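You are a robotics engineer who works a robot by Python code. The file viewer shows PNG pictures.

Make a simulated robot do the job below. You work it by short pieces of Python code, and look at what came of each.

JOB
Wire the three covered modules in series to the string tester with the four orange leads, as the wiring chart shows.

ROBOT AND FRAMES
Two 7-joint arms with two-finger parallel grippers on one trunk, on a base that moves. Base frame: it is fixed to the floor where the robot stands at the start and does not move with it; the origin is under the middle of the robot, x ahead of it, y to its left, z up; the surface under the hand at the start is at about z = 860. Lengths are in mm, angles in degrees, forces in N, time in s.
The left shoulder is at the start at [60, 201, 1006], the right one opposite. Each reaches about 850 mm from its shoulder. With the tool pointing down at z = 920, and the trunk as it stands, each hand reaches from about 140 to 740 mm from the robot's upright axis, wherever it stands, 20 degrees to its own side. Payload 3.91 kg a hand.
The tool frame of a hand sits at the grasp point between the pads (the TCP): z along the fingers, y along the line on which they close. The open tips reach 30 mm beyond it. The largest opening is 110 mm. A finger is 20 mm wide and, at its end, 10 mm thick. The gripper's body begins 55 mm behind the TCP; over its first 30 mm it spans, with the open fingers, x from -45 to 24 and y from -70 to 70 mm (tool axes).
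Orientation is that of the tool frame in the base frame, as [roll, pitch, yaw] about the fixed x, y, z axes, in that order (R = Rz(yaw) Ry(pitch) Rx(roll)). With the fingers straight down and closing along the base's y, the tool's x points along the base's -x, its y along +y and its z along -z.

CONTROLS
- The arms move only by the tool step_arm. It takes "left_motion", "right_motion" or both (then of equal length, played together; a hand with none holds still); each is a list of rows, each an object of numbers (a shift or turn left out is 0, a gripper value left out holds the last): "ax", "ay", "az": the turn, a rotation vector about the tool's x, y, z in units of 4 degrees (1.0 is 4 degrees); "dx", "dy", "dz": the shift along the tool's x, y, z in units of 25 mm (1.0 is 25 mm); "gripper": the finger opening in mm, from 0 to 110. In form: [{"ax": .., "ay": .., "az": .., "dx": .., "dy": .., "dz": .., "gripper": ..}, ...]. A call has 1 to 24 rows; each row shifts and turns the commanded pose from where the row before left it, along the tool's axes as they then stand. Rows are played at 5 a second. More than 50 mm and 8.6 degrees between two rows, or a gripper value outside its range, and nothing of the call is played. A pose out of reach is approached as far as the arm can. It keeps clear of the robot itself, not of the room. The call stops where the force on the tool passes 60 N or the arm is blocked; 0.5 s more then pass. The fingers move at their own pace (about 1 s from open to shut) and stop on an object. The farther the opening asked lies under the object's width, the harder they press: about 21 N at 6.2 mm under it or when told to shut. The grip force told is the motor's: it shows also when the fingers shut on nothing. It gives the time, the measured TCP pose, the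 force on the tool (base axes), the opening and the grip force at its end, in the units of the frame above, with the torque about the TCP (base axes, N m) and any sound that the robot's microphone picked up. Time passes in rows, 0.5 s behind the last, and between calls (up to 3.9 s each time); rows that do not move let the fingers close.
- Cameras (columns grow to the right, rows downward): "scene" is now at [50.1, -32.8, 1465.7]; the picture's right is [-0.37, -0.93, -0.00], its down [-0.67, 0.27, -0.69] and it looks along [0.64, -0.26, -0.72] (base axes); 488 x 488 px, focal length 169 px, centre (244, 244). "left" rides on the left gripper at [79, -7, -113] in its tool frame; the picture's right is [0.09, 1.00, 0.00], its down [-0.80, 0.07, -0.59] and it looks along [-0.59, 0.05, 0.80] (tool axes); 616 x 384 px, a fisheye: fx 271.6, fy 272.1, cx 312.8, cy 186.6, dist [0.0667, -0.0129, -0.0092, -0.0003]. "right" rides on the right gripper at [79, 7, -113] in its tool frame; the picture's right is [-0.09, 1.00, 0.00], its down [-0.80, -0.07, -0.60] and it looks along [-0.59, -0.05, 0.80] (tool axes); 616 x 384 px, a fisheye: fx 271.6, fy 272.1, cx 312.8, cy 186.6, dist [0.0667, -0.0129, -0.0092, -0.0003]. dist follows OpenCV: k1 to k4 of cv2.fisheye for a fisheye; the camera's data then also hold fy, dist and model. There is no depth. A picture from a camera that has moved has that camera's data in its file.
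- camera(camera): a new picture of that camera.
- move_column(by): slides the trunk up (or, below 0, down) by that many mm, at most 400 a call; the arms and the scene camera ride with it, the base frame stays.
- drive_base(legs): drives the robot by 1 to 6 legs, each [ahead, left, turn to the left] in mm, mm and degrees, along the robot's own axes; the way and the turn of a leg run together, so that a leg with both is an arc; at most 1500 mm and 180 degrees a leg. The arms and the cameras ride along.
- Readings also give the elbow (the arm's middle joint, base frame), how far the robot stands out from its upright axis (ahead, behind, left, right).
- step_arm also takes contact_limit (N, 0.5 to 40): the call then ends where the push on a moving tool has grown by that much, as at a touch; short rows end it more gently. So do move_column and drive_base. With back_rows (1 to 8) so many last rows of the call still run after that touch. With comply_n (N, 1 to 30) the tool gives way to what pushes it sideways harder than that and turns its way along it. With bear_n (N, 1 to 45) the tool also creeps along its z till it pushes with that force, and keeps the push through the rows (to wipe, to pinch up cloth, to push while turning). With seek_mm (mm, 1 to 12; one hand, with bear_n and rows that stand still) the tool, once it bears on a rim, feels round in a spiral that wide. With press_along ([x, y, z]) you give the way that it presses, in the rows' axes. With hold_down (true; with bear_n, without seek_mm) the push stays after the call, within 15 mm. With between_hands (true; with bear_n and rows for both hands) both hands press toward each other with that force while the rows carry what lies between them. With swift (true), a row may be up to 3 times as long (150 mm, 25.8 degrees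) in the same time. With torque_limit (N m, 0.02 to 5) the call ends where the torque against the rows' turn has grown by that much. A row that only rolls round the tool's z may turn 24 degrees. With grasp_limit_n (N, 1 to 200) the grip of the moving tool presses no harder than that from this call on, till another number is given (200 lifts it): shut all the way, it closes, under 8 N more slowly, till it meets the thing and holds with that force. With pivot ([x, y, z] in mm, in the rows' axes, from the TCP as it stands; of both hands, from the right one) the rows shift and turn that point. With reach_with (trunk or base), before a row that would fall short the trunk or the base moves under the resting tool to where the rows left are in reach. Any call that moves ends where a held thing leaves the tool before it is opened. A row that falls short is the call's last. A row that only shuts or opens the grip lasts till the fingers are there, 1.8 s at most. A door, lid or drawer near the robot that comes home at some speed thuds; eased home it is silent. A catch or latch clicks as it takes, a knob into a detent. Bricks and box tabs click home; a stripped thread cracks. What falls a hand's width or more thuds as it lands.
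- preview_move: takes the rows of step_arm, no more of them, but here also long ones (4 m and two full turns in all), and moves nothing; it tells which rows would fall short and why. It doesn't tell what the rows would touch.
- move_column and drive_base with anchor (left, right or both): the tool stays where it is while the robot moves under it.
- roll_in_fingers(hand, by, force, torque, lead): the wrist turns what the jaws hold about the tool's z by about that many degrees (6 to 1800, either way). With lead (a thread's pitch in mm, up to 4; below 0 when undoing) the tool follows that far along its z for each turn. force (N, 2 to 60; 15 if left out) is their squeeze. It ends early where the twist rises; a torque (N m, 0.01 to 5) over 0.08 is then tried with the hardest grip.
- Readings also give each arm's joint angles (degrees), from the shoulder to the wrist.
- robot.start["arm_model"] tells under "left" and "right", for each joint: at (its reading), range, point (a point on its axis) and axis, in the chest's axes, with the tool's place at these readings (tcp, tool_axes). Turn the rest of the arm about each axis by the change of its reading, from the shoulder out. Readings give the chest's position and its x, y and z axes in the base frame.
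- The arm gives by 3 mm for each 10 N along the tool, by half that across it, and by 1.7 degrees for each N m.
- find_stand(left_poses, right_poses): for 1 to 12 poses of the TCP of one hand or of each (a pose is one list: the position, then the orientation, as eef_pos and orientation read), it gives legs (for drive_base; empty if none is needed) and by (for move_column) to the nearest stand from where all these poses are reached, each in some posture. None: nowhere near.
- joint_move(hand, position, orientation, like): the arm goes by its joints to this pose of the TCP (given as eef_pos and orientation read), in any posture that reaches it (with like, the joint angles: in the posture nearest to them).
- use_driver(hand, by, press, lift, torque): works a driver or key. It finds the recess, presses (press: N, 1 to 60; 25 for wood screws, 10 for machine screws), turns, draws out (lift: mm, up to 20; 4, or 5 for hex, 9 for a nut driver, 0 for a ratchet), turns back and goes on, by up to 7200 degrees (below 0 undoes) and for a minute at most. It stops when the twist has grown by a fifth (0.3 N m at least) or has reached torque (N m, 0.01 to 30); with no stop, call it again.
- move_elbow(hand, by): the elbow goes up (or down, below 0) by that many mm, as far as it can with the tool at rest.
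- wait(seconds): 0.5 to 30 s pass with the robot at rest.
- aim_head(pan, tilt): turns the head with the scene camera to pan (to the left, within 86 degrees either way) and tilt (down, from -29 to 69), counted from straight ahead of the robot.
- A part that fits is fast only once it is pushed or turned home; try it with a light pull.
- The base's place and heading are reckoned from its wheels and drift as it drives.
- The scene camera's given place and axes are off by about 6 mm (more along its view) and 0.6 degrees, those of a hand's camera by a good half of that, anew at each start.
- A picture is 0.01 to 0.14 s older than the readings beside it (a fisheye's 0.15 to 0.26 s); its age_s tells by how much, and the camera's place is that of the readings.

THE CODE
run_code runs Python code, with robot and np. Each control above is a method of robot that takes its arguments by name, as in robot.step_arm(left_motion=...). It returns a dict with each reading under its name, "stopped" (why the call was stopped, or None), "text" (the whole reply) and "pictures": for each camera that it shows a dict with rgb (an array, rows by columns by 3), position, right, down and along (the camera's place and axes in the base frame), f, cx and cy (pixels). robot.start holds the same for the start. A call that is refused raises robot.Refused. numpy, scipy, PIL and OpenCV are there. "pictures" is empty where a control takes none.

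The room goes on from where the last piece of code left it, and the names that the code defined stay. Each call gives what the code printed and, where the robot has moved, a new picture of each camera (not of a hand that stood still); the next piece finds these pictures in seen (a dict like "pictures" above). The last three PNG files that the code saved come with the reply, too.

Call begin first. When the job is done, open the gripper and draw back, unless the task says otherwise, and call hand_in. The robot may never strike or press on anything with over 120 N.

Request:
begin()

```text
The code runs in /workdir/runs/start0.
t: 0.0
left_eef_pos: [307.0, -33.3, 1249.0]
left_orientation: [179.9, -0.1, -180.0]
left_force: [-0.4, 0.8, 0.6]
left_ft_torque: [0.0, 0.02, -0.01]
left_gripper_width: 110.1
left_gripper_force: 0.0
left_joint angles: [-60.0, 23.9, -5.7, 60.3, -9.9, 112.0, 52.1]
left_elbow: [126.6, 196.1, 1338.1]
right_eef_pos: [348.0, -409.7, 1164.6]
right_orientation: [179.9, -0.1, 180.0]
right_force: [0.5, 0.0, 0.2]
right_ft_torque: [-0.01, 0.01, 0.02]
right_gripper_width: 109.7
right_gripper_force: 0.0
right_joint angles: [14.9, -1.3, 1.2, 77.1, -19.7, 98.7, -17.7]
right_elbow: [48.9, -317.8, 1323.4]
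trunk travel left (down, up): [-450.0, 140.0]
robot x, y, heading: [-0.4, 1.7, 0.1]
stands out: [395.0, 287.0, 295.0, 480.0]
chest position: [0.2, -0.4, 1005.8]
chest axes: [[1.0, 0.0, -0.0011], [0.0, 1.0, 0.0009], [0.0011, -0.0009, 1.0]]
head pan, tilt: [-21.8, 46.0]
at 0 s; pictures: scene, right, left
```

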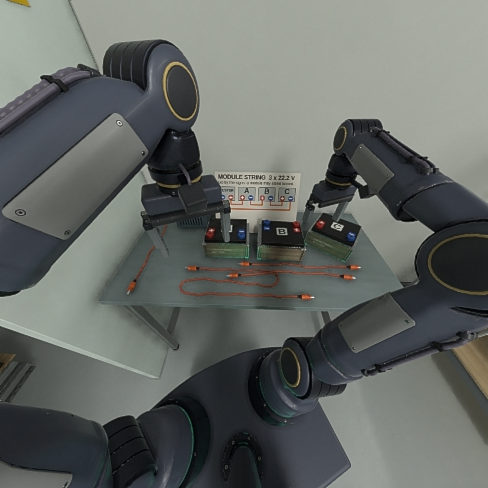

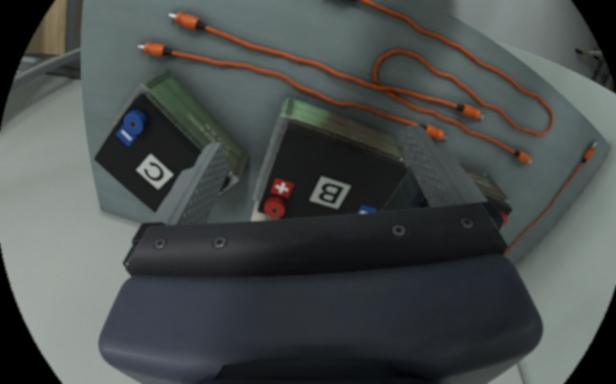

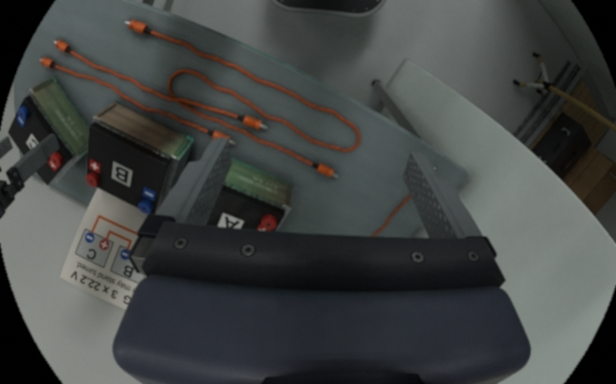

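```python
import numpy as np, cv2, json, os
from PIL import Image
s=robot.start
for k,v in s.items():
    if k=='pictures':
        for c,p in v.items():
            print(c,{kk:(vv if kk!='rgb' else vv.shape) for kk,vv in p.items()})
    elif k!='text':
        print(k,v)
print([m for m in dir(robot) if not m.startswith('_')])
def save(img,name,scale=1,crop=None):
    if crop is not None:
        x0,y0,x1,y1=crop
        img=img[y0:y1,x0:x1]
    if scale!=1:
        img=cv2.resize(img,None,fx=scale,fy=scale,interpolation=cv2.INTER_CUBIC)
    Image.fromarray(img).save(name)
save(s['pictures']['scene']['rgb'],'a.png',4,(90,140,410,330))
```

```text
stopped None
t 0.0
left_eef_pos [307.0, -33.3, 1249.0]
left_orientation [179.9, -0.1, -180.0]
left_force [-0.4, 0.8, 0.6]
left_ft_torque [0.0, 0.02, -0.01]
left_gripper_width 110.1
left_gripper_force 0.0
left_joint angles [-60.0, 23.9, -5.7, 60.3, -9.9, 112.0, 52.1]
left_elbow [126.6, 196.1, 1338.1]
right_eef_pos [348.0, -409.7, 1164.6]
right_orientation [179.9, -0.1, 180.0]
right_force [0.5, 0.0, 0.2]
right_ft_torque [-0.01, 0.01, 0.02]
right_gripper_width 109.7
right_gripper_force 0.0
right_joint angles [14.9, -1.3, 1.2, 77.1, -19.7, 98.7, -17.7]
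right_elbow [48.9, -317.8, 1323.4]
trunk travel left (down, up) [-450.0, 140.0]
robot x, y, heading [-0.4, 1.7, 0.1]
stands out [395.0, 287.0, 295.0, 480.0]
chest position [0.2, -0.4, 1005.8]
chest axes [[1.0, 0.0, -0.0011], [0.0, 1.0, 0.0009], [0.0011, -0.0009, 1.0]]
head pan, tilt [-21.8, 46.0]
scene {'position': array([  50.1,  -32.8, 1465.7]), 'right': array([-3.713e-01, -9.285e-01, -5.000e-04]), 'down': array([-0.6686,  0.2678, -0.6937]), 'along': array([ 0.6442, -0.2573, -0.7203]), 'f': 168.8, 'cx': 244.0, 'cy': 244.0, 'age_s': 0.043, 'rgb': (488, 488, 3)}
right {'position': array([ 267.6, -403.8, 1279. ]), 'right': array([0.0873, 0.9962, 0.0017]), 'down': array([ 0.8009, -0.0712,  0.5945]), 'along': array([ 0.5923, -0.0505, -0.8041]), 'f': 271.6, 'cx': 312.8, 'cy': 186.6, 'fy': 272.1, 'dist': array([ 0.0667, -0.0129, -0.0092, -0.0003]), 'model': 'fisheye', 'age_s': 0.184, 'rgb': (384, 616, 3)}
left {'position': array([ 229.1,  -40.9, 1361.3]), 'right': array([-8.750e-02,  9.961e-01, -1.000e-04]), 'down': array([0.8023, 0.0705, 0.5927]), 'along': array([ 0.5904,  0.0518, -0.8054]), 'f': 271.6, 'cx': 312.8, 'cy': 186.6, 'fy': 272.1, 'dist': array([ 0.0667, -0.0129, -0.0092, -0.0003]), 'model': 'fisheye', 'age_s': 0.209, 'rgb': (384, 616, 3)}
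arm_model {'left': {'at': [-60.04, 23.93, -5.66, 60.33, -9.91, 112.05, 52.11], 'range': [[-129.0, 129.0], [-84.0, 118.0], [-147.0, 147.0], [2.0, 152.0], [-164.0, 164.0], [-115.0, 115.0], [-172.0, 172.0]], 'point': [[59.1, 147.0, -151.0], [58.9, 202.4, 0.1], [79.4, 200.8, 99.4], [127.1, 197.0, 331.1], [183.8, 124.0, 368.7], [304.5, -31.1, 448.6], [304.6, -31.2, 378.6]], 'axis': [[-0.001, 0.3438, 0.9391], [0.8665, 0.469, -0.1708], [-0.2015, 0.0158, -0.9794], [0.8173, 0.5538, -0.1593], [-0.5688, 0.7312, -0.3767], [0.7892, 0.6141, 0.0002], [-0.001, 0.001, 1.0]], 'slides': [False, False, False, False, False, False, False], 'tcp': [304.7, -31.3, 243.6], 'tool_axes': [[-1.0, 0.0001, -0.001], [0.0001, 1.0, -0.001], [0.001, -0.001, -1.0]]}, 'right': {'at': [14.88, -1.32, 1.17, 77.13, -19.65, 98.71, -17.65], 'range': [[-129.0, 129.0], [-84.0, 118.0], [-147.0, 147.0], [2.0, 152.0], [-164.0, 164.0], [-115.0, 115.0], [-172.0, 172.0]], 'point': [[59.1, -145.4, -150.8], [58.9, -200.5, 0.5], [56.6, -234.6, 95.9], [51.1, -314.2, 318.7], [145.1, -344.1, 333.9], [344.9, -407.7, 366.4], [345.0, -407.7, 296.4]], 'axis': [[0.001, 0.342, -0.9397], [0.2565, 0.9082, 0.3308], [-0.0232, -0.3364, 0.9415], [0.2368, 0.9131, 0.3321], [0.9417, -0.2998, 0.1528], [0.3034, 0.9529, -0.0003], [0.0012, -0.0007, -1.0]], 'slides': [False, False, False, False, False, False, False], 'tcp': [345.1, -407.8, 161.4], 'tool_axes': [[-1.0, 0.0001, -0.0012], [0.0001, 1.0, -0.0007], [0.0012, -0.0007, -1.0]]}}
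['Refused', 'start']
at 0 s; pictures: a.png
```

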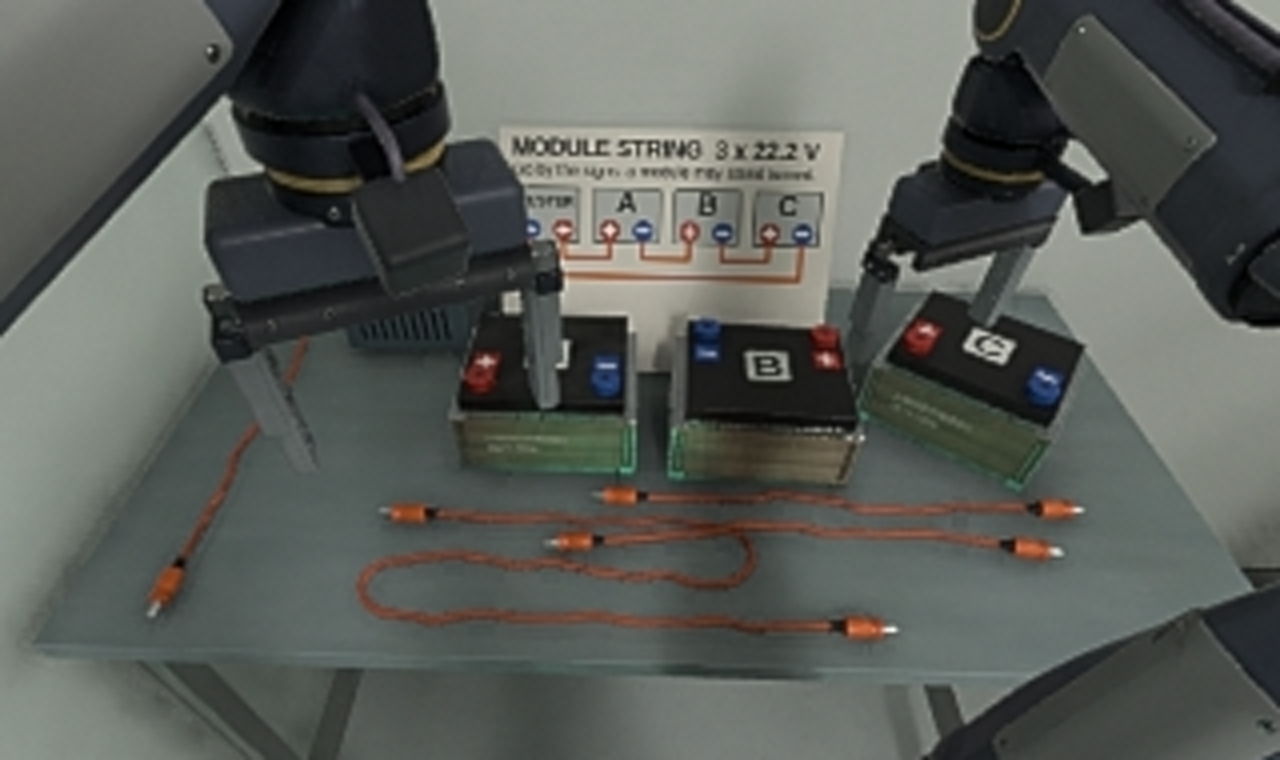

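```python
lib = r'''
import numpy as np, cv2
from PIL import Image
from scipy.spatial.transform import Rotation as Rot
np.set_printoptions(precision=2,suppress=True,linewidth=160)
def save(img,name,scale=1,crop=None,gamma=None):
    if crop is not None:
        x0,y0,x1,y1=[int(round(c)) for c in crop]
        img=img[max(y0,0):y1,max(x0,0):x1]
    if gamma:
        img=(255*(img/255.)**gamma).astype(np.uint8)
    if scale!=1:
        img=cv2.resize(img,None,fx=scale,fy=scale,interpolation=cv2.INTER_CUBIC)
    Image.fromarray(img).save(name)
def unit(v):
    v=np.array(v,float); return v/np.linalg.norm(v)
def camR(p):
    return np.array([p['right'],p['down'],p['along']],float).T
def ray_cam(p,u,v):
    if p.get('model')=='fisheye':
        x=(u-p['cx'])/p['f']; y=(v-p['cy'])/p['fy']
        td=np.hypot(x,y); k=p['dist']; t=td
        for i in range(20):
            f=t*(1+k[0]*t**2+k[1]*t**4+k[2]*t**6+k[3]*t**8)-td
            df=1+3*k[0]*t**2+5*k[1]*t**4+7*k[2]*t**6+9*k[3]*t**8
            t-=f/df
        if td<1e-9: return np.array([0,0,1.])
        return np.array([np.sin(t)*x/td,np.sin(t)*y/td,np.cos(t)])
    return unit([(u-p['cx'])/p['f'],(v-p['cy'])/p['f'],1])
def ray(p,u,v):
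    return unit(camR(p)@ray_cam(p,u,v))
def onz(p,u,v,z):
    d=ray(p,u,v); o=np.array(p['position'],float)
    return o+d*(z-o[2])/d[2]
def proj_cam(p,c):
    c=np.asarray(c,float)
    if p.get('model')=='fisheye':
        r=np.hypot(c[...,0],c[...,1]); t=np.arctan2(r,c[...,2]); k=p['dist']
        td=t*(1+k[0]*t**2+k[1]*t**4+k[2]*t**6+k[3]*t**8)
        r=np.maximum(r,1e-9)
        return np.stack([p['cx']+p['f']*td*c[...,0]/r,p['cy']+p['fy']*td*c[...,1]/r],-1)
    return np.stack([p['cx']+p['f']*c[...,0]/c[...,2],p['cy']+p['f']*c[...,1]/c[...,2]],-1)
def proj(p,X):
    c=(np.asarray(X,float)-np.array(p['position']))@camR(p)
    return proj_cam(p,c)
def tri(obs):
    A=np.zeros((3,3)); b=np.zeros(3)
    for p,u,v in obs:
        d=ray(p,u,v); M=np.eye(3)-np.outer(d,d); A+=M; b+=M@np.array(p['position'])
    X=np.linalg.solve(A,b)
    return X,[np.round(proj(p,X)-np.array([u,v]),1) for p,u,v in obs]
def rpy2R(o): return Rot.from_euler('xyz',o,degrees=True).as_matrix()
def R2rpy(R): return Rot.from_matrix(R).as_euler('xyz',degrees=True)
def Rz(a): return Rot.from_euler('z',a,degrees=True).as_matrix()
def Rax(ax,a): return Rot.from_rotvec(unit(ax)*np.radians(a)).as_matrix()
'''
open('lib.py','w').write(lib); exec(lib)
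P=s['pictures']
sc=P['scene']
def sp(x,y): return (90+(x+0.5)/4-0.5,140+(y+0.5)/4-0.5)
for n,(x,y),z in [('tableFL',(35,645),860),('tableFmid',(900,680),860),('tableBR',(1045,293),860),('p1',(168,585),868),('p2a',(410,513),868),('p2b',(1035,549),868),('p3a',(620,495),868),('p3b',(1055,509),868),('p4a',(575,541),868),('p4b',(868,628),868),('Abase',(468,470),860),('Abase2',(635,472),860),('Bbase',(670,478),860),('Bbase2',(848,482),860),('Cbase',(1018,488),860),('Cbase2',(868,420),860),('tester',(350,350),860)]:
    print(n,onz(sc,*sp(x,y),z))
print('B+',tri([(sc,*sp(825,333)),(P['right'],274,208),(P['left'],93,179)]))
print('C-',tri([(sc,*sp(1044,385)),(P['right'],135,122),(P['left'],22,115)]))
print('A+',tri([(sc,*sp(480,375)),(P['left'],268,222)]))
print('p3b',tri([(sc,*sp(1055,509)),(P['right'],154,49),(P['left'],48,64)]))
print('p2a',tri([(sc,*sp(410,513)),(P['right'],524,157),(P['left'],326,171)]))
```

```text
tableFL [519.65 369.87 860.  ]
tableFmid [ 190.13 -364.13  860.  ]
tableBR [ 594.17 -946.97  860.  ]
p1 [536.22 253.48 868.  ]
p2a [534.93  15.35 868.  ]
p2b [ 248.75 -577.11  868.  ]
p3a [ 473.07 -204.65  868.  ]
p3b [ 279.76 -636.37  868.  ]
p4a [ 434.82 -138.54  868.  ]
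p4b [ 240.24 -363.49  868.  ]
Abase [577.79 -56.97 860.  ]
Abase2 [ 503.11 -235.46  860.  ]
Bbase [ 480.03 -269.28  860.  ]
Bbase2 [ 399.3  -455.23  860.  ]
Cbase [ 320.59 -628.61  860.  ]
Cbase2 [ 472.28 -536.07  860.  ]
tester [848.83  45.18 860.  ]
B+ (array([ 534.25, -486.36,  968.06]), [array([-0.1, -0.3]), array([-0.1,  1.3]), array([ 0.4, -1.6])])
C- (array([ 368.87, -650.17,  975.01]), [array([ 0.4, -0.8]), array([1.3, 3.4]), array([ 0.7, -3.4])])
A+ (array([624.2 , -98.15, 956.4 ]), [array([ 0.3, -0.1]), array([ 0.6, -0.1])])
p3b (array([ 289.63, -661.49,  851.01]), [array([ 0.8, -1.1]), array([1.9, 3.2]), array([ 0.9, -3.6])])
p2a (array([537.41,  15.44, 869.21]), [array([-0.2, -0.6]), array([-0.1,  2.1]), array([ 0.4, -3.2])])
at 0 s; pictures: none, as the robot has not moved
```

```python
r=robot.aim_head(pan=25,tilt=35)
print(r['text'])
r1=robot.camera(camera='scene'); save(r1['pictures']['scene']['rgb'],'a.png',2)
r=robot.aim_head(pan=-20,tilt=69)
r2=robot.camera(camera='scene'); save(r2['pictures']['scene']['rgb'],'b.png',2)
r=robot.aim_head(pan=-70,tilt=45)
r3=robot.camera(camera='scene'); save(r3['pictures']['scene']['rgb'],'c.png',2)
r=robot.aim_head(pan=-22,tilt=42)
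print(r1.keys())
```

```text
t: 1.5
left_eef_pos: [307.0, -33.7, 1248.8]
left_orientation: [179.9, -0.1, -180.0]
left_force: [-0.1, 0.6, -0.7]
left_ft_torque: [0.0, 0.05, 0.01]
left_gripper_width: 110.1
left_gripper_force: 0.1
left_joint angles: [-60.0, 24.0, -5.6, 60.3, -9.9, 112.1, 52.1]
left_elbow: [129.7, 198.4, 1337.2]
right_eef_pos: [348.1, -410.0, 1164.6]
right_orientation: [179.9, -0.1, 180.0]
right_force: [-0.7, -0.2, -0.4]
right_ft_torque: [-0.01, 0.02, 0.02]
right_gripper_width: 109.7
right_gripper_force: 0.0
right_joint angles: [14.9, -1.2, 1.1, 77.0, -19.6, 98.8, -17.7]
right_elbow: [53.3, -315.0, 1326.7]
trunk travel left (down, up): [-450.0, 140.0]
robot x, y, heading: [-0.4, 1.7, 0.1]
stands out: [395.0, 287.0, 295.0, 480.0]
chest position: [0.2, -0.4, 1005.8]
chest axes: [[1.0, 0.0, -0.0011], [0.0, 1.0, 0.0009], [0.0011, -0.0009, 1.0]]
head pan, tilt: [24.9, 35.1]
dict_keys(['stopped', 'text', 'taken', 'pictures'])
at 6 s; pictures: scene, a.png, b.png, c.png
```

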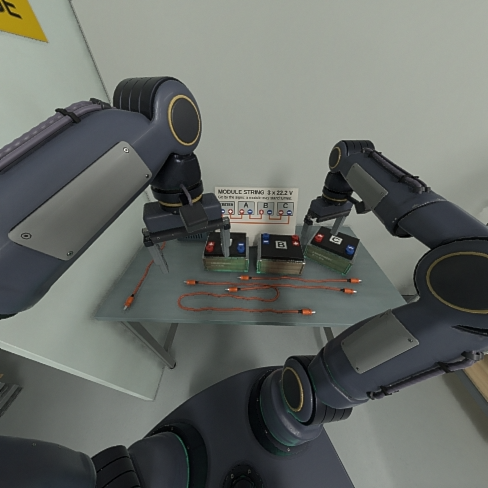

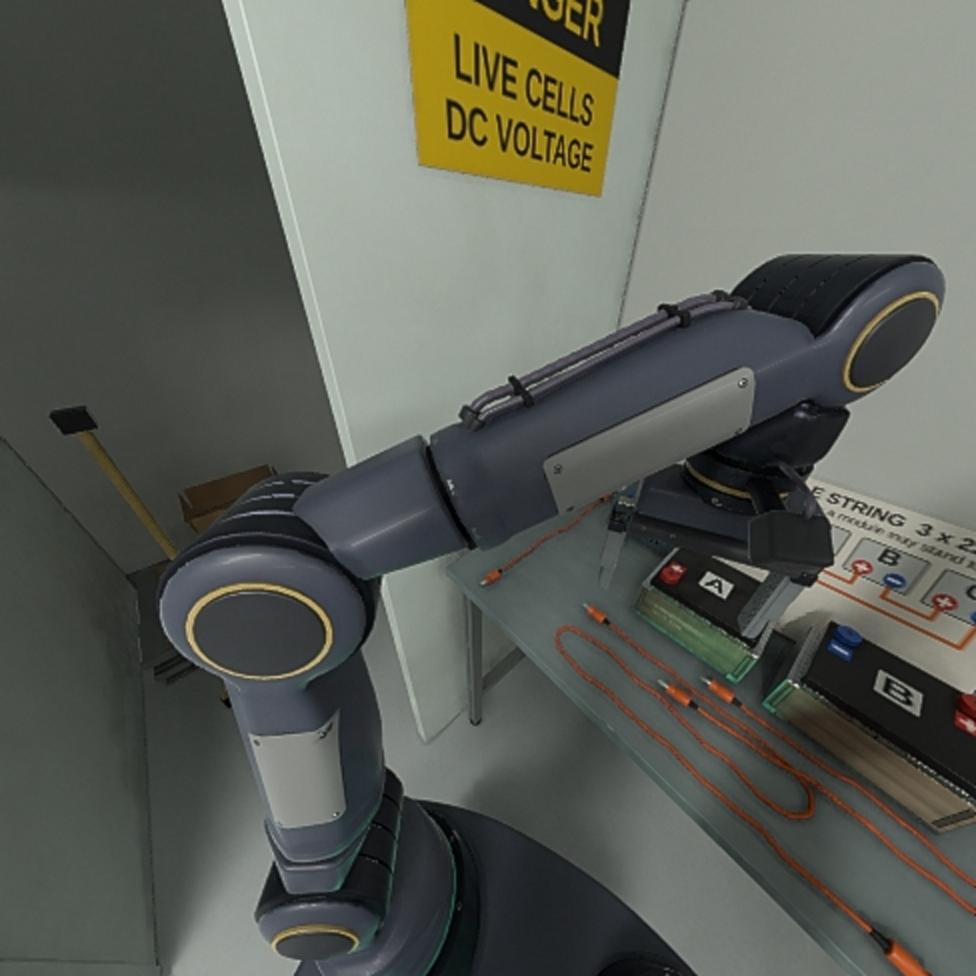

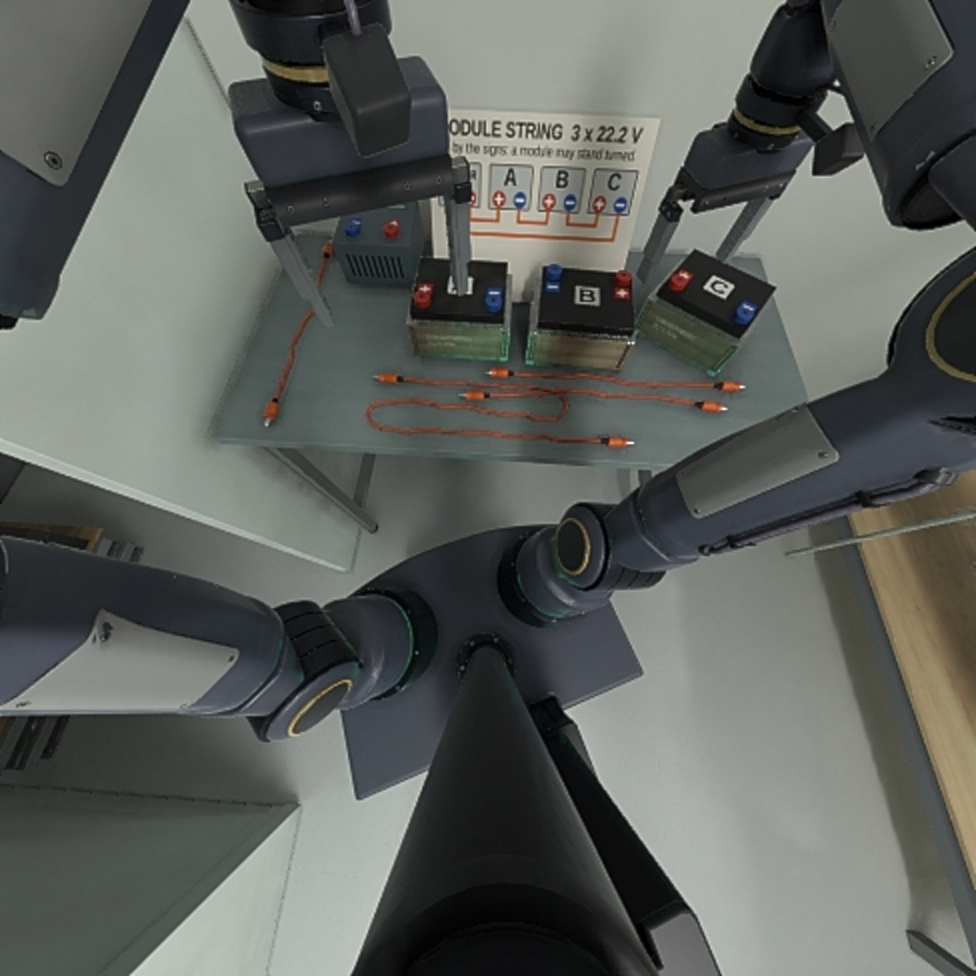

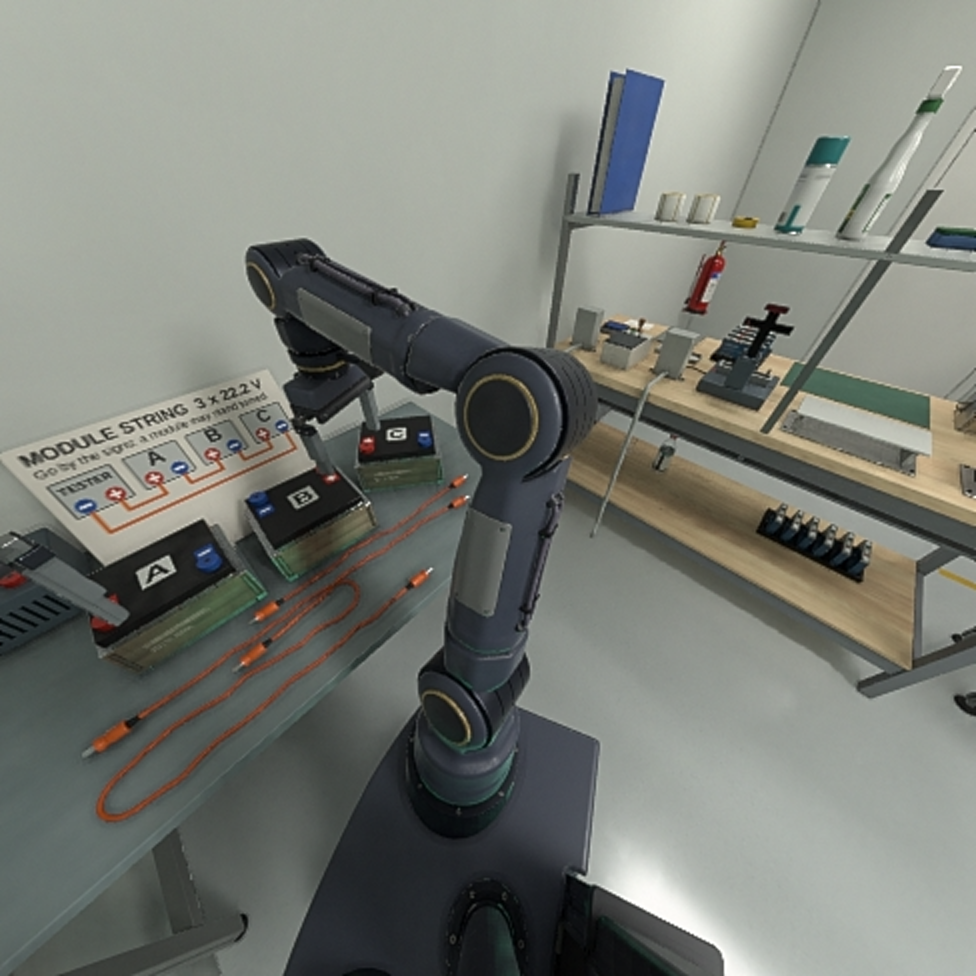

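```python
pa,pb,pc=[x['pictures']['scene'] for x in (r1,r2,r3)]
T=Rz(-24.2)
def h(x,y): return ((x+.5)/2-.5,(y+.5)/2-.5)
for n,p,uv,z in [('panel foot',pb,(350,570),0),('panel foot a',pa,(425,743),0),('panel foot back',pa,(465,708),0),('leg L',pb,(372,528),0),('wall corner',pb,(298,804),0),('legR',pc,(240,935),0),('bench foot',pc,(865,692),0),('rod',pc,(593,535),0),('tableFL',pb,(217,440),860),('tableBR',pb,(760,255),860),('tableFL a',pa,(447,568),860)]:
    X=onz(p,*h(*uv),z); print(n,X,T.T@X)
for n,o in [('panel foot',[(pb,*h(350,570)),(pa,*h(425,743))]),('T-',[(pb,*h(352,227)),(pa,*h(622,510))]),('T+',[(pb,*h(391,228)),(pc,*h(12,580))]),('B-',[(pb,*h(553,272)),(pc,*h(259,498)),(pa,*h(846,640))])]:
    X,e=tri(o); print(n,X,T.T@X,e)
```

```text
panel foot [403.96 457.5    0.  ] [180.92 582.89   0.  ]
panel foot a [389.16 452.32   0.  ] [169.54 572.1    0.  ]
panel foot back [553.95 373.58   0.  ] [352.13 567.83   0.  ]
leg L [549.31 330.77   0.  ] [365.44 526.88   0.  ]
wall corner [-298.46  777.09    0.  ] [-590.78  586.45    0.  ]
legR [547.41 336.77   0.  ] [361.26 531.57   0.  ]
bench foot [-1234.62  -913.19     0.  ] [ -751.79 -1339.03     0.  ]
rod [ -152.52 -1314.92     0.  ] [  399.89 -1261.88     0.  ]
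tableFL [511.26 363.65 860.  ] [317.26 541.27 860.  ]
tableBR [ 592.79 -949.6   860.  ] [ 929.96 -623.15  860.  ]
tableFL a [514.84 361.3  860.  ] [321.49 540.59 860.  ]
panel foot [349.24 395.48 193.98] [156.43 503.88 193.98] [array([-0.3,  0.6]), array([ 0.7, -0.4])]
T- [ 551.97    2.25 1133.33] [ 502.54  228.32 1133.33] [array([-5.9,  4.3]), array([ 6.4, -0.3])]
T+ [ 734.9   -82.79 1023.88] [ 704.25  225.74 1023.88] [array([-0.3, -0.8]), array([1.1, 0.4])]
B- [ 556.97 -343.53  993.45] [648.84 -85.02 993.45] [array([ 0.2, -0.4]), array([0.8, 1.8]), array([ 1.5, -1.4])]
at 6 s; pictures: none, as the robot has not moved
```

```python
r=robot.drive_base(legs=[[0,0,-24.3]])
print(r['text'])
robot.aim_head(pan=0,tilt=45)
print({k:type(v) for k,v in r.items()})
```

```text
t: 7.9
left_eef_pos: [264.9, -159.0, 1248.3]
left_orientation: [179.9, -0.1, 155.4]
left_force: [0.1, 0.0, -0.2]
left_ft_torque: [-0.03, 0.04, 0.03]
left_gripper_width: 110.1
left_gripper_force: 0.0
left_joint angles: [-60.0, 24.0, -5.7, 60.2, -9.9, 112.1, 52.1]
left_elbow: [200.4, 124.3, 1335.7]
right_eef_pos: [144.9, -517.3, 1165.6]
right_orientation: [179.9, -0.2, 155.4]
right_force: [0.6, -0.3, -0.2]
right_ft_torque: [-0.02, 0.02, -0.02]
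right_gripper_width: 109.7
right_gripper_force: 0.1
right_joint angles: [14.9, -1.3, 1.1, 77.0, -19.6, 98.8, -17.7]
right_elbow: [-81.3, -306.9, 1325.0]
trunk travel left (down, up): [-450.0, 140.0]
robot x, y, heading: [1.4, 1.7, -24.7]
stands out: [395.0, 287.0, 295.0, 480.0]
chest position: [-0.2, -0.7, 1005.8]
chest axes: [[0.9091, -0.4166, -0.0011], [0.4166, 0.9091, 0.0009], [0.0007, -0.0012, 1.0]]
head pan, tilt: [-22.0, 41.9]
{'stopped': <class 'NoneType'>, 'text': <class 'str'>, 't': <class 'float'>, 'left_eef_pos': <class 'list'>, 'left_orientation': <class 'list'>, 'left_force': <class 'list'>, 'left_ft_torque': <class 'list'>, 'left_gripper_width': <class 'float'>, 'left_gripper_force': <class 'float'>, 'left_joint angles': <class 'list'>, 'left_elbow': <class 'list'>, 'right_eef_pos': <class 'list'>, 'right_orientation': <class 'list'>, 'right_force': <class 'list'>, 'right_ft_torque': <class 'list'>, 'right_gripper_width': <class 'float'>, 'right_gripper_force': <class 'float'>, 'right_joint angles': <class 'list'>, 'right_elbow': <class 'list'>, 'trunk travel left (down, up)': <class 'list'>, 'robot x, y, heading': <class 'list'>, 'stands out': <class 'list'>, 'chest position': <class 'list'>, 'chest axes': <class 'list'>, 'head pan, tilt': <class 'list'>, 'pictures': <class 'dict'>}
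at 9 s; pictures: scene, right, left
```

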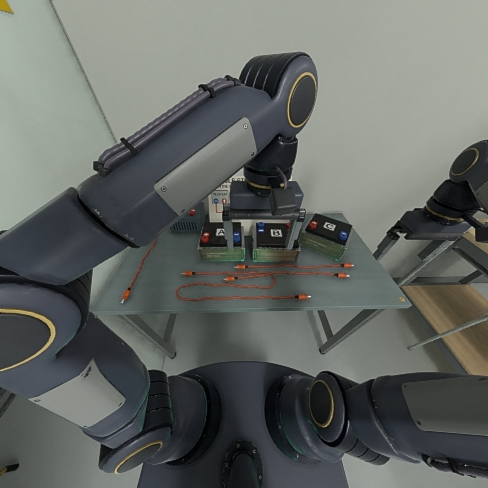

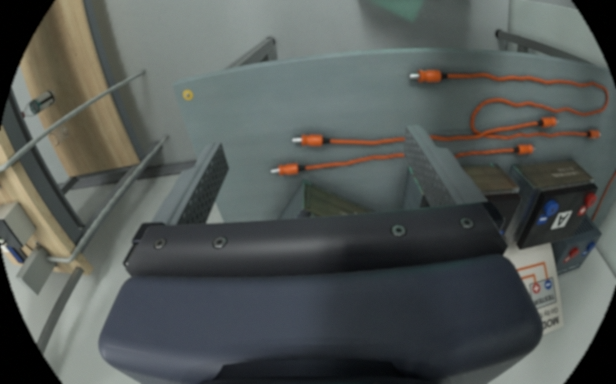

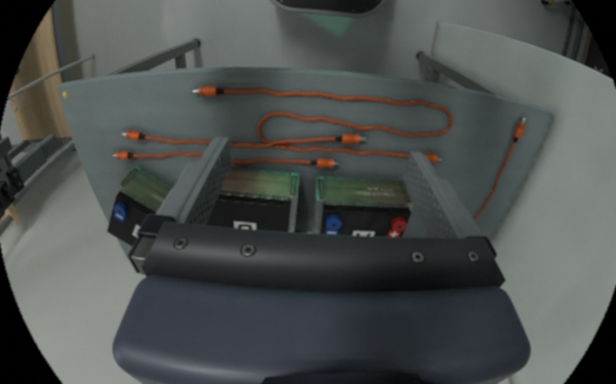

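```python
lib2 = r'''
T=Rz(-24.3)   # work frame -> base frame
ST={}
PICS={}
def upd(r):
    for k,v in r.items():
        if k not in('pictures',): ST[k]=v
    return r
def pose(h):
    return T.T@np.array(ST[h+'_eef_pos']), T.T@rpy2R(ST[h+'_orientation'])
def force(h): return T.T@np.array(ST[h+'_force'])
def torque(h): return T.T@np.array(ST[h+'_ft_torque'])
def toW(p):
    q=dict(p)
    for k in('position','right','down','along'): q[k]=T.T@np.array(p[k],float)
    return q
def snap(cam,name=None):
    p=toW(robot.camera(camera=cam)['pictures'][cam])
    if cam!='scene':
        p['tcp'],p['R']=pose(cam)
    p['cam']=cam
    if name: PICS[name]=p
    return p
def show(h=None):
    for hh in ([h] if h else ['left','right']):
        p,R=pose(hh)
        print(hh,'p',p,'z',R[:,2],'x',R[:,0],'F',force(hh),'w',ST[hh+'_gripper_width'],'gf',ST[hh+'_gripper_force'],'q',np.array(ST[hh+'_joint angles']).round().astype(int).tolist(),'elb',(T.T@np.array(ST[hh+'_elbow'])).round())
    if ST.get('stopped'): print('STOPPED',ST['stopped'])
def extra(r):
    out=[]
    for l in r['text'].split('\n'):
        k=l.split(':')[0]
        if k.startswith(('left_','right_')) or k in('t','trunk travel left (down, up)','robot x, y, heading','stands out','chest position','chest axes','head pan, tilt'): continue
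        if l.strip(): out.append(l)
    if out: print('  >>',' | '.join(out))
def tool(zdir,xhint):
    z=unit(zdir); x=np.array(xhint,float); x=unit(x-z*(x@z)); y=np.cross(z,x)
    return np.array([x,y,z]).T
def down(yaw=0,tilt=0):
    # yaw: heading that the hand camera looks along; tilt>0: fingers point forward along this heading
    R0=np.array([[-1,0,0],[0,1,0],[0,0,-1.]]).T
    return Rz(yaw)@Rax([0,1,0],-tilt)@R0
def interp(p0,R0,p1,R1,step=30,astep=7,n=None):
    rv=Rot.from_matrix(R0.T@R1).as_rotvec()
    if n is None:
        n=int(max(1,np.ceil(np.linalg.norm(p1-p0)/step),np.ceil(np.degrees(np.linalg.norm(rv))/astep)))
    return [(p0+(p1-p0)*i/n,R0@Rot.from_rotvec(rv*i/n).as_matrix()) for i in range(1,n+1)]
def mkrows(p0,R0,poses,grip=None):
    rows=[]
    for p,R in poses:
        d=R0.T@(p-p0)/25; a=np.degrees(Rot.from_matrix(R0.T@R).as_rotvec())/4
        row=dict(dx=float(d[0]),dy=float(d[1]),dz=float(d[2]),ax=float(a[0]),ay=float(a[1]),az=float(a[2]))
        if grip is not None: row['gripper']=float(grip)
        rows.append(row); p0,R0=p,R
    return rows
def path(h,wps,step=30,astep=7):
    p0,R0=pose(h); out=[]
    for p,R in wps:
        p=p0 if p is None else np.array(p,float); R=R0 if R is None else R
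        out+=interp(p0,R0,p,R,step,astep); p0,R0=p,R
    return out
def run(h,poses,grip=None,still=0,**kw):
    i=0; p0,R0=pose(h)
    rows=mkrows(p0,R0,poses,grip)+[{'dx':0.0}]*still
    while i<len(rows):
        r=upd(robot.step_arm(**{h+'_motion':rows[i:i+24]},**kw)); extra(r)
        if r['stopped']: break
        i+=24
    return r
def go(h,p=None,R=None,grip=None,step=30,astep=7,still=0,**kw):
    return run(h,path(h,[(p,R)],step,astep),grip,still,**kw)
def rel(h,d,**kw):
    return go(h,pose(h)[0]+np.array(d,float),None,**kw)
def prev(h,wps,step=100,astep=25):
    p0,R0=pose(h)
    rows=mkrows(p0,R0,path(h,wps,step,astep))
    r=robot.preview_move(**{h+'_motion':rows}); print(len(rows),'rows:',r['text']); return r
def grip(h,w,n=1,**kw):
    r=upd(robot.step_arm(**{h+'_motion':[{'gripper':float(w)}]+[{'dx':0.0}]*(n-1)},**kw)); extra(r); return r
def wait(s=0.5):
    r=upd(robot.wait(seconds=s)); extra(r); return r
def up(p): return cv2.rotate(p['rgb'],cv2.ROTATE_180)
def ortho(p,x0,x1,y0,y1,z,res=1.0,grid=50,gamma=0.8):
    # top view: up = +X, left = +Y
    xs=np.arange(x1,x0,-res); ys=np.arange(y1,y0,-res)
    X,Y=np.meshgrid(xs,ys,indexing='ij')
    uv=proj(p,np.stack([X,Y,np.full_like(X,z)],-1)).astype(np.float32)
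    im=cv2.remap(p['rgb'],uv[...,0],uv[...,1],cv2.INTER_CUBIC)
    im=(255*(im/255.)**gamma).astype(np.uint8)
    if grid:
        ov=im.copy()
        for x in np.arange(np.ceil(x0/grid)*grid,x1,grid):
            r=int(round((x1-x)/res)); cv2.line(ov,(0,r),(im.shape[1],r),(255,255,0),1); cv2.putText(im,str(int(x)),(2,r-2),0,0.4,(255,255,0),1); cv2.putText(ov,str(int(x)),(2,r-2),0,0.4,(255,255,0),1)
        for y in np.arange(np.ceil(y0/grid)*grid,y1,grid):
            c=int(round((y1-y)/res)); cv2.line(ov,(c,0),(c,im.shape[0]),(255,255,0),1); cv2.putText(im,str(int(y)),(c+2,12),0,0.4,(255,255,0),1); cv2.putText(ov,str(int(y)),(c+2,12),0,0.4,(255,255,0),1)
        im=cv2.addWeighted(im,0.75,ov,0.25,0)
    return im
'''
open('lib2.py','w').write(lib2); exec(lib2)
wait(); show()
print(down(0,0), R2rpy(down(0,0)), down(0,30)[:,2])
prev('left',[([400,250,1150],down(0,0)),([600,330,1150],down(0,-15))])
prev('right',[([400,-250,1100],down(0,0))])
```

```text
left p [ 306.83  -35.59 1248.3 ] z [-0.  0. -1.] x [-1.    0.01  0.  ] F [ 0.46 -0.78  0.  ] w 110.1 gf 0.0 q [-60, 24, -6, 60, -10, 112, 52] elb [ 131.  196. 1336.]
right p [ 345.26 -411.58 1165.6 ] z [-0.  0. -1.] x [-1.    0.01  0.  ] F [0.55 0.25 0.5 ] w 109.7 gf 0.0 q [15, -1, 1, 77, -20, 99, -18] elb [  52. -313. 1325.]
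[[-1.  0.  0.]
 [ 0.  1.  0.]
 [ 0.  0. -1.]] [180.   0. 180.] [ 0.5   0.   -0.87]
7 rows: left hand would fall short: row 7 (row 7: joint 6 at its end (1 is at the shoulder); short by 72.0 mm and 5.0 degrees; no clear posture reaches the last pose from here; it does with the base 200.0 mm ahead and 0.0 to the left; with reach_with the robot looks for a place from which the rows are in reach)
2 rows: every row is in reach
at 10 s; pictures: scene
```

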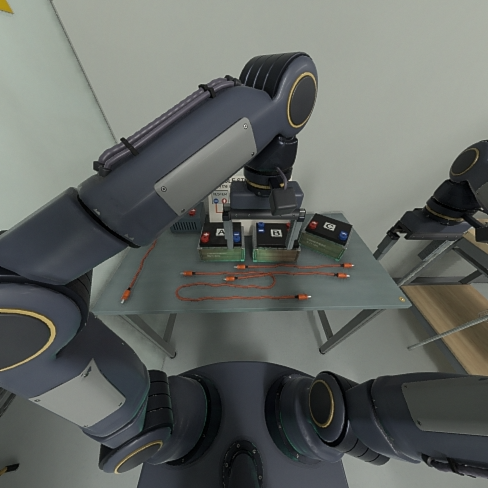

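```python
go('right',[400,-300,1080],down(0,0)); 
go('left',[380,150,1130],down(0,0)); show()
upd(robot.move_column(by=100)); show(); print(ST['chest position'])
go('right',[400,-300,1080],down(0,0)); 
go('left',[380,150,1080],down(0,0)); wait(); show()
a=snap('left','l1'); b=snap('right','r1'); c=snap('scene','s1')
save(ortho(a,300,620,-250,550,864,0.7),'a.png')
save(ortho(b,300,620,-600,100,864,0.7),'b.png')
```

```text
>> right joints allow a turn about the tool's z of: [170.0, -170.0]
  >> left joints allow a turn about the tool's z of: [200.0, -150.0]
left p [ 377.54  149.95 1132.5 ] z [-0.  0. -1.] x [-1.    0.01  0.  ] F [-0.46 -0.21  1.  ] w 110.1 gf 0.1 q [-40, 8, -15, 90, -16, 91, 26] elb [  95.  288. 1332.]
right p [ 398.81 -301.27 1080.3 ] z [ 0.  0. -1.] x [-1. -0. -0.] F [ 0.18  1.07 -0.4 ] w 109.7 gf 0.1 q [7, 5, 8, 92, -21, 83, 4] elb [  88. -318. 1321.]
left p [ 377.82  149.09 1230.8 ] z [-0.  0. -1.] x [-1.    0.01  0.  ] F [ 0.68  0.2  -0.1 ] w 110.1 gf 0.0 q [-41, 8, -16, 90, -16, 92, 26] elb [  94.  287. 1428.]
right p [ 398.91 -301.01 1180.3 ] z [ 0.  0. -1.] x [-1. -0. -0.] F [-0.22  0.01 -0.2 ] w 109.7 gf 0.0 q [7, 5, 9, 92, -21, 84, 3] elb [  86. -317. 1417.]
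[2.4, -0.8, 1103.6]
  >> right joints allow a turn about the tool's z of: [170.0, -180.0]
  >> left joints allow a turn about the tool's z of: [200.0, -230.0]
left p [ 379.16  147.83 1080.2 ] z [-0.  0. -1.] x [-1. -0.  0.] F [ 0.09  0.04 -0.4 ] w 110.1 gf 0.0 q [-35, 14, -18, 111, -17, 63, 26] elb [ 127.  271. 1429.]
right p [ 400.81 -299.38 1080.9 ] z [ 0.  0. -1.] x [-1.  0.  0.] F [0.49 1.1  0.2 ] w 109.7 gf 0.1 q [10, 10, 6, 104, -23, 66, 5] elb [ 117. -326. 1414.]
at 20 s; pictures: scene, right, left, a.png, b.png
```

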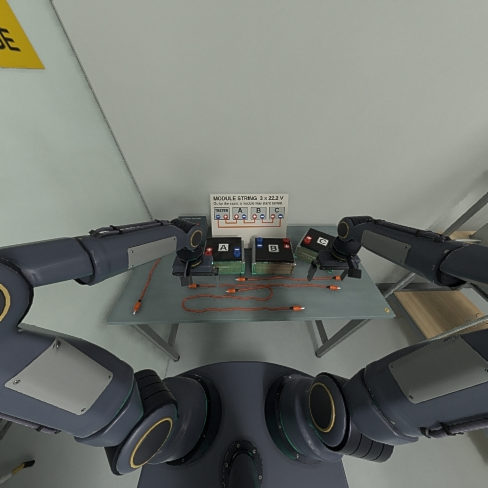

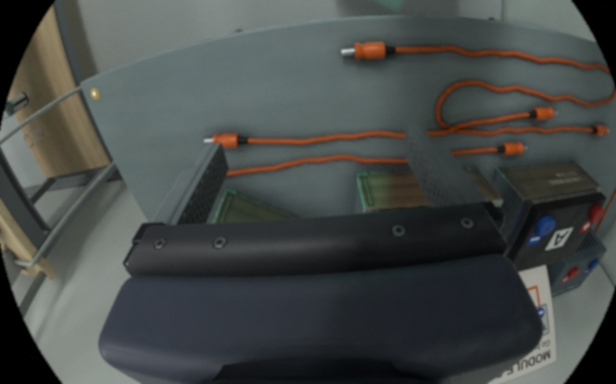

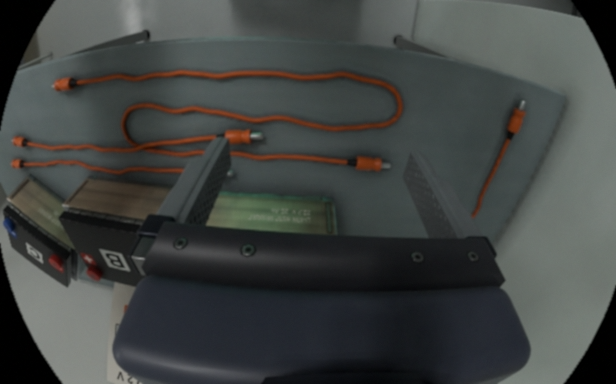

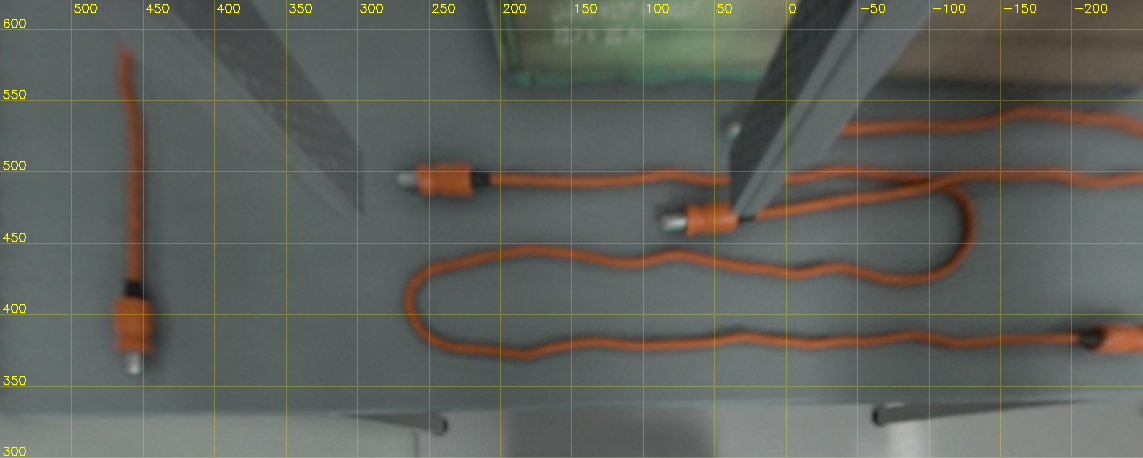

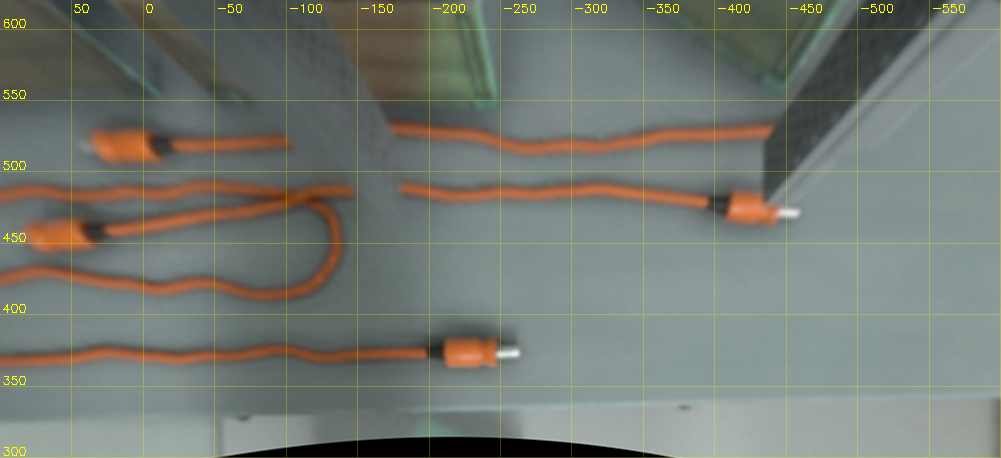

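```python
go('left',[450,260,1080]); go('left',[455,250,950])
go('right',[440,-90,1080]); go('right',[455,-90,950]); wait(); show()
a=snap('left','l2'); b=snap('right','r2')
save(ortho(a,440,560,170,330,869,0.2,grid=20),'a.png')
save(ortho(b,400,560,-200,60,864,0.25,grid=20),'b.png')
```

```text
>> left joints allow a turn about the tool's z of: [180.0, -230.0]
  >> left joints allow a turn about the tool's z of: [200.0, -230.0]
  >> right joints allow a turn about the tool's z of: [210.0, -240.0]
  >> right joints allow a turn about the tool's z of: [200.0, -240.0]
left p [453.26 252.71 949.3 ] z [ 0.  0. -1.] x [-1.   -0.01 -0.  ] F [ 0.01  0.22 -0.3 ] w 110.1 gf 0.0 q [-13, 33, -23, 105, -11, 42, 2] elb [ 241.  258. 1390.]
right p [453.95 -88.54 949.1 ] z [ 0.  0. -1.] x [-1.  0.  0.] F [-0.36 -0.16 -0.8 ] w 109.7 gf 0.1 q [-11, 41, 9, 101, -34, 49, 43] elb [ 279. -252. 1363.]
at 27 s; pictures: scene, right, left, a.png, b.png
```

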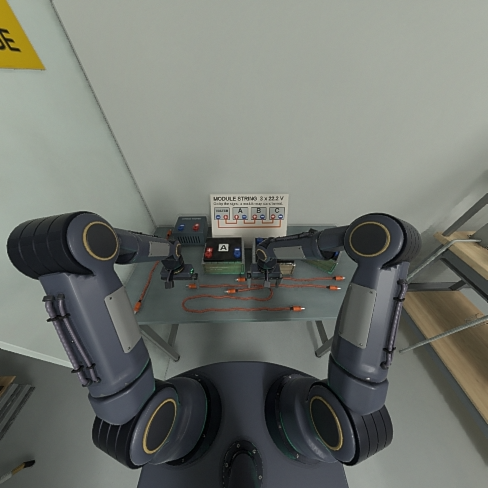

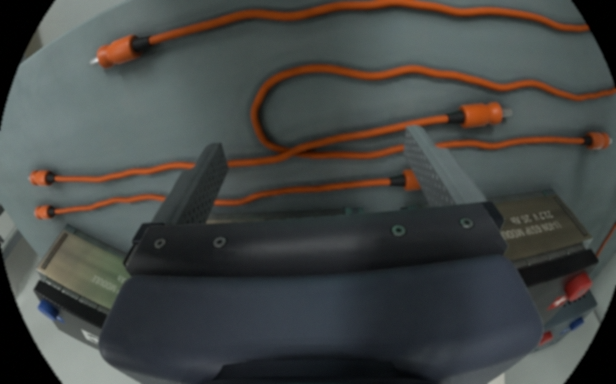

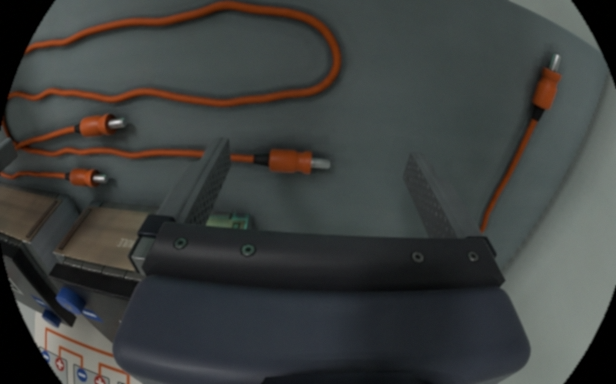

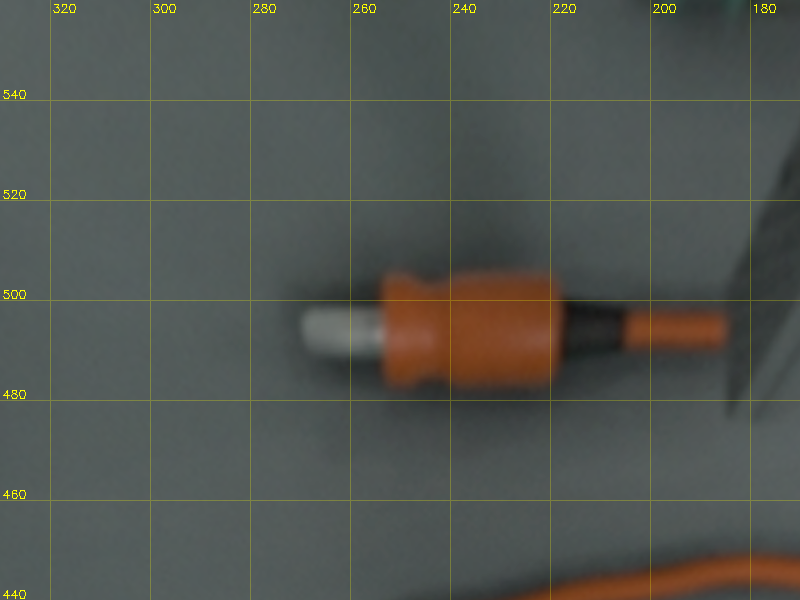

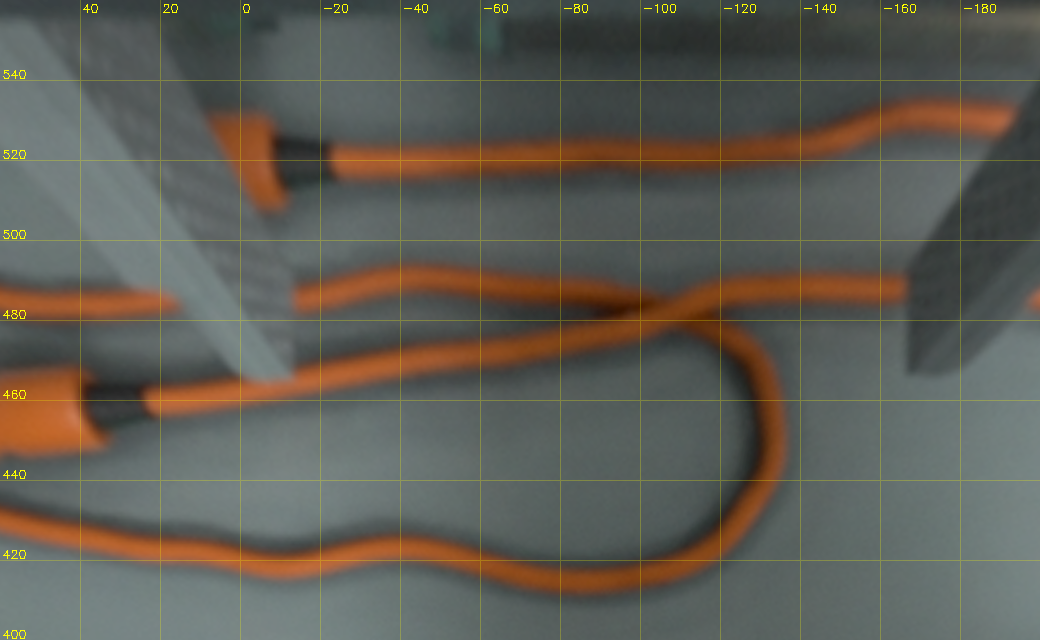

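```python
go('left',[455,250,1090]); go('right',[455,-90,1090])
go('right',[600,-200,1090],down(0,15))
go('left',[600,150,1090],down(0,15)); wait(); show()
a=snap('left','l3'); b=snap('right','r3')
save(up(a),'a.png',2,gamma=0.8); save(up(b),'b.png',2,gamma=0.8)
```

```text
>> left joints allow a turn about the tool's z of: [190.0, -230.0]
  >> right joints allow a turn about the tool's z of: [200.0, -230.0]
  >> right joints allow a turn about the tool's z of: [200.0, -200.0]
  >> left joints allow a turn about the tool's z of: [200.0, -200.0]
left p [ 602.51  151.57 1092.7 ] z [ 0.26 -0.   -0.97] x [-0.97  0.01 -0.26] F [ 0.6   0.38 -0.2 ] w 110.1 gf 0.2 q [-24, 39, -19, 73, -12, 58, 13] elb [ 254.  208. 1383.]
right p [ 599.11 -203.71 1088.5 ] z [ 0.25  0.   -0.97] x [-0.97 -0.   -0.25] F [ 0.11  0.49 -0.8 ] w 109.7 gf 0.1 q [-1, 36, 11, 74, -32, 62, 19] elb [ 253. -295. 1366.]
at 35 s; pictures: scene, right, left, a.png, b.png
```

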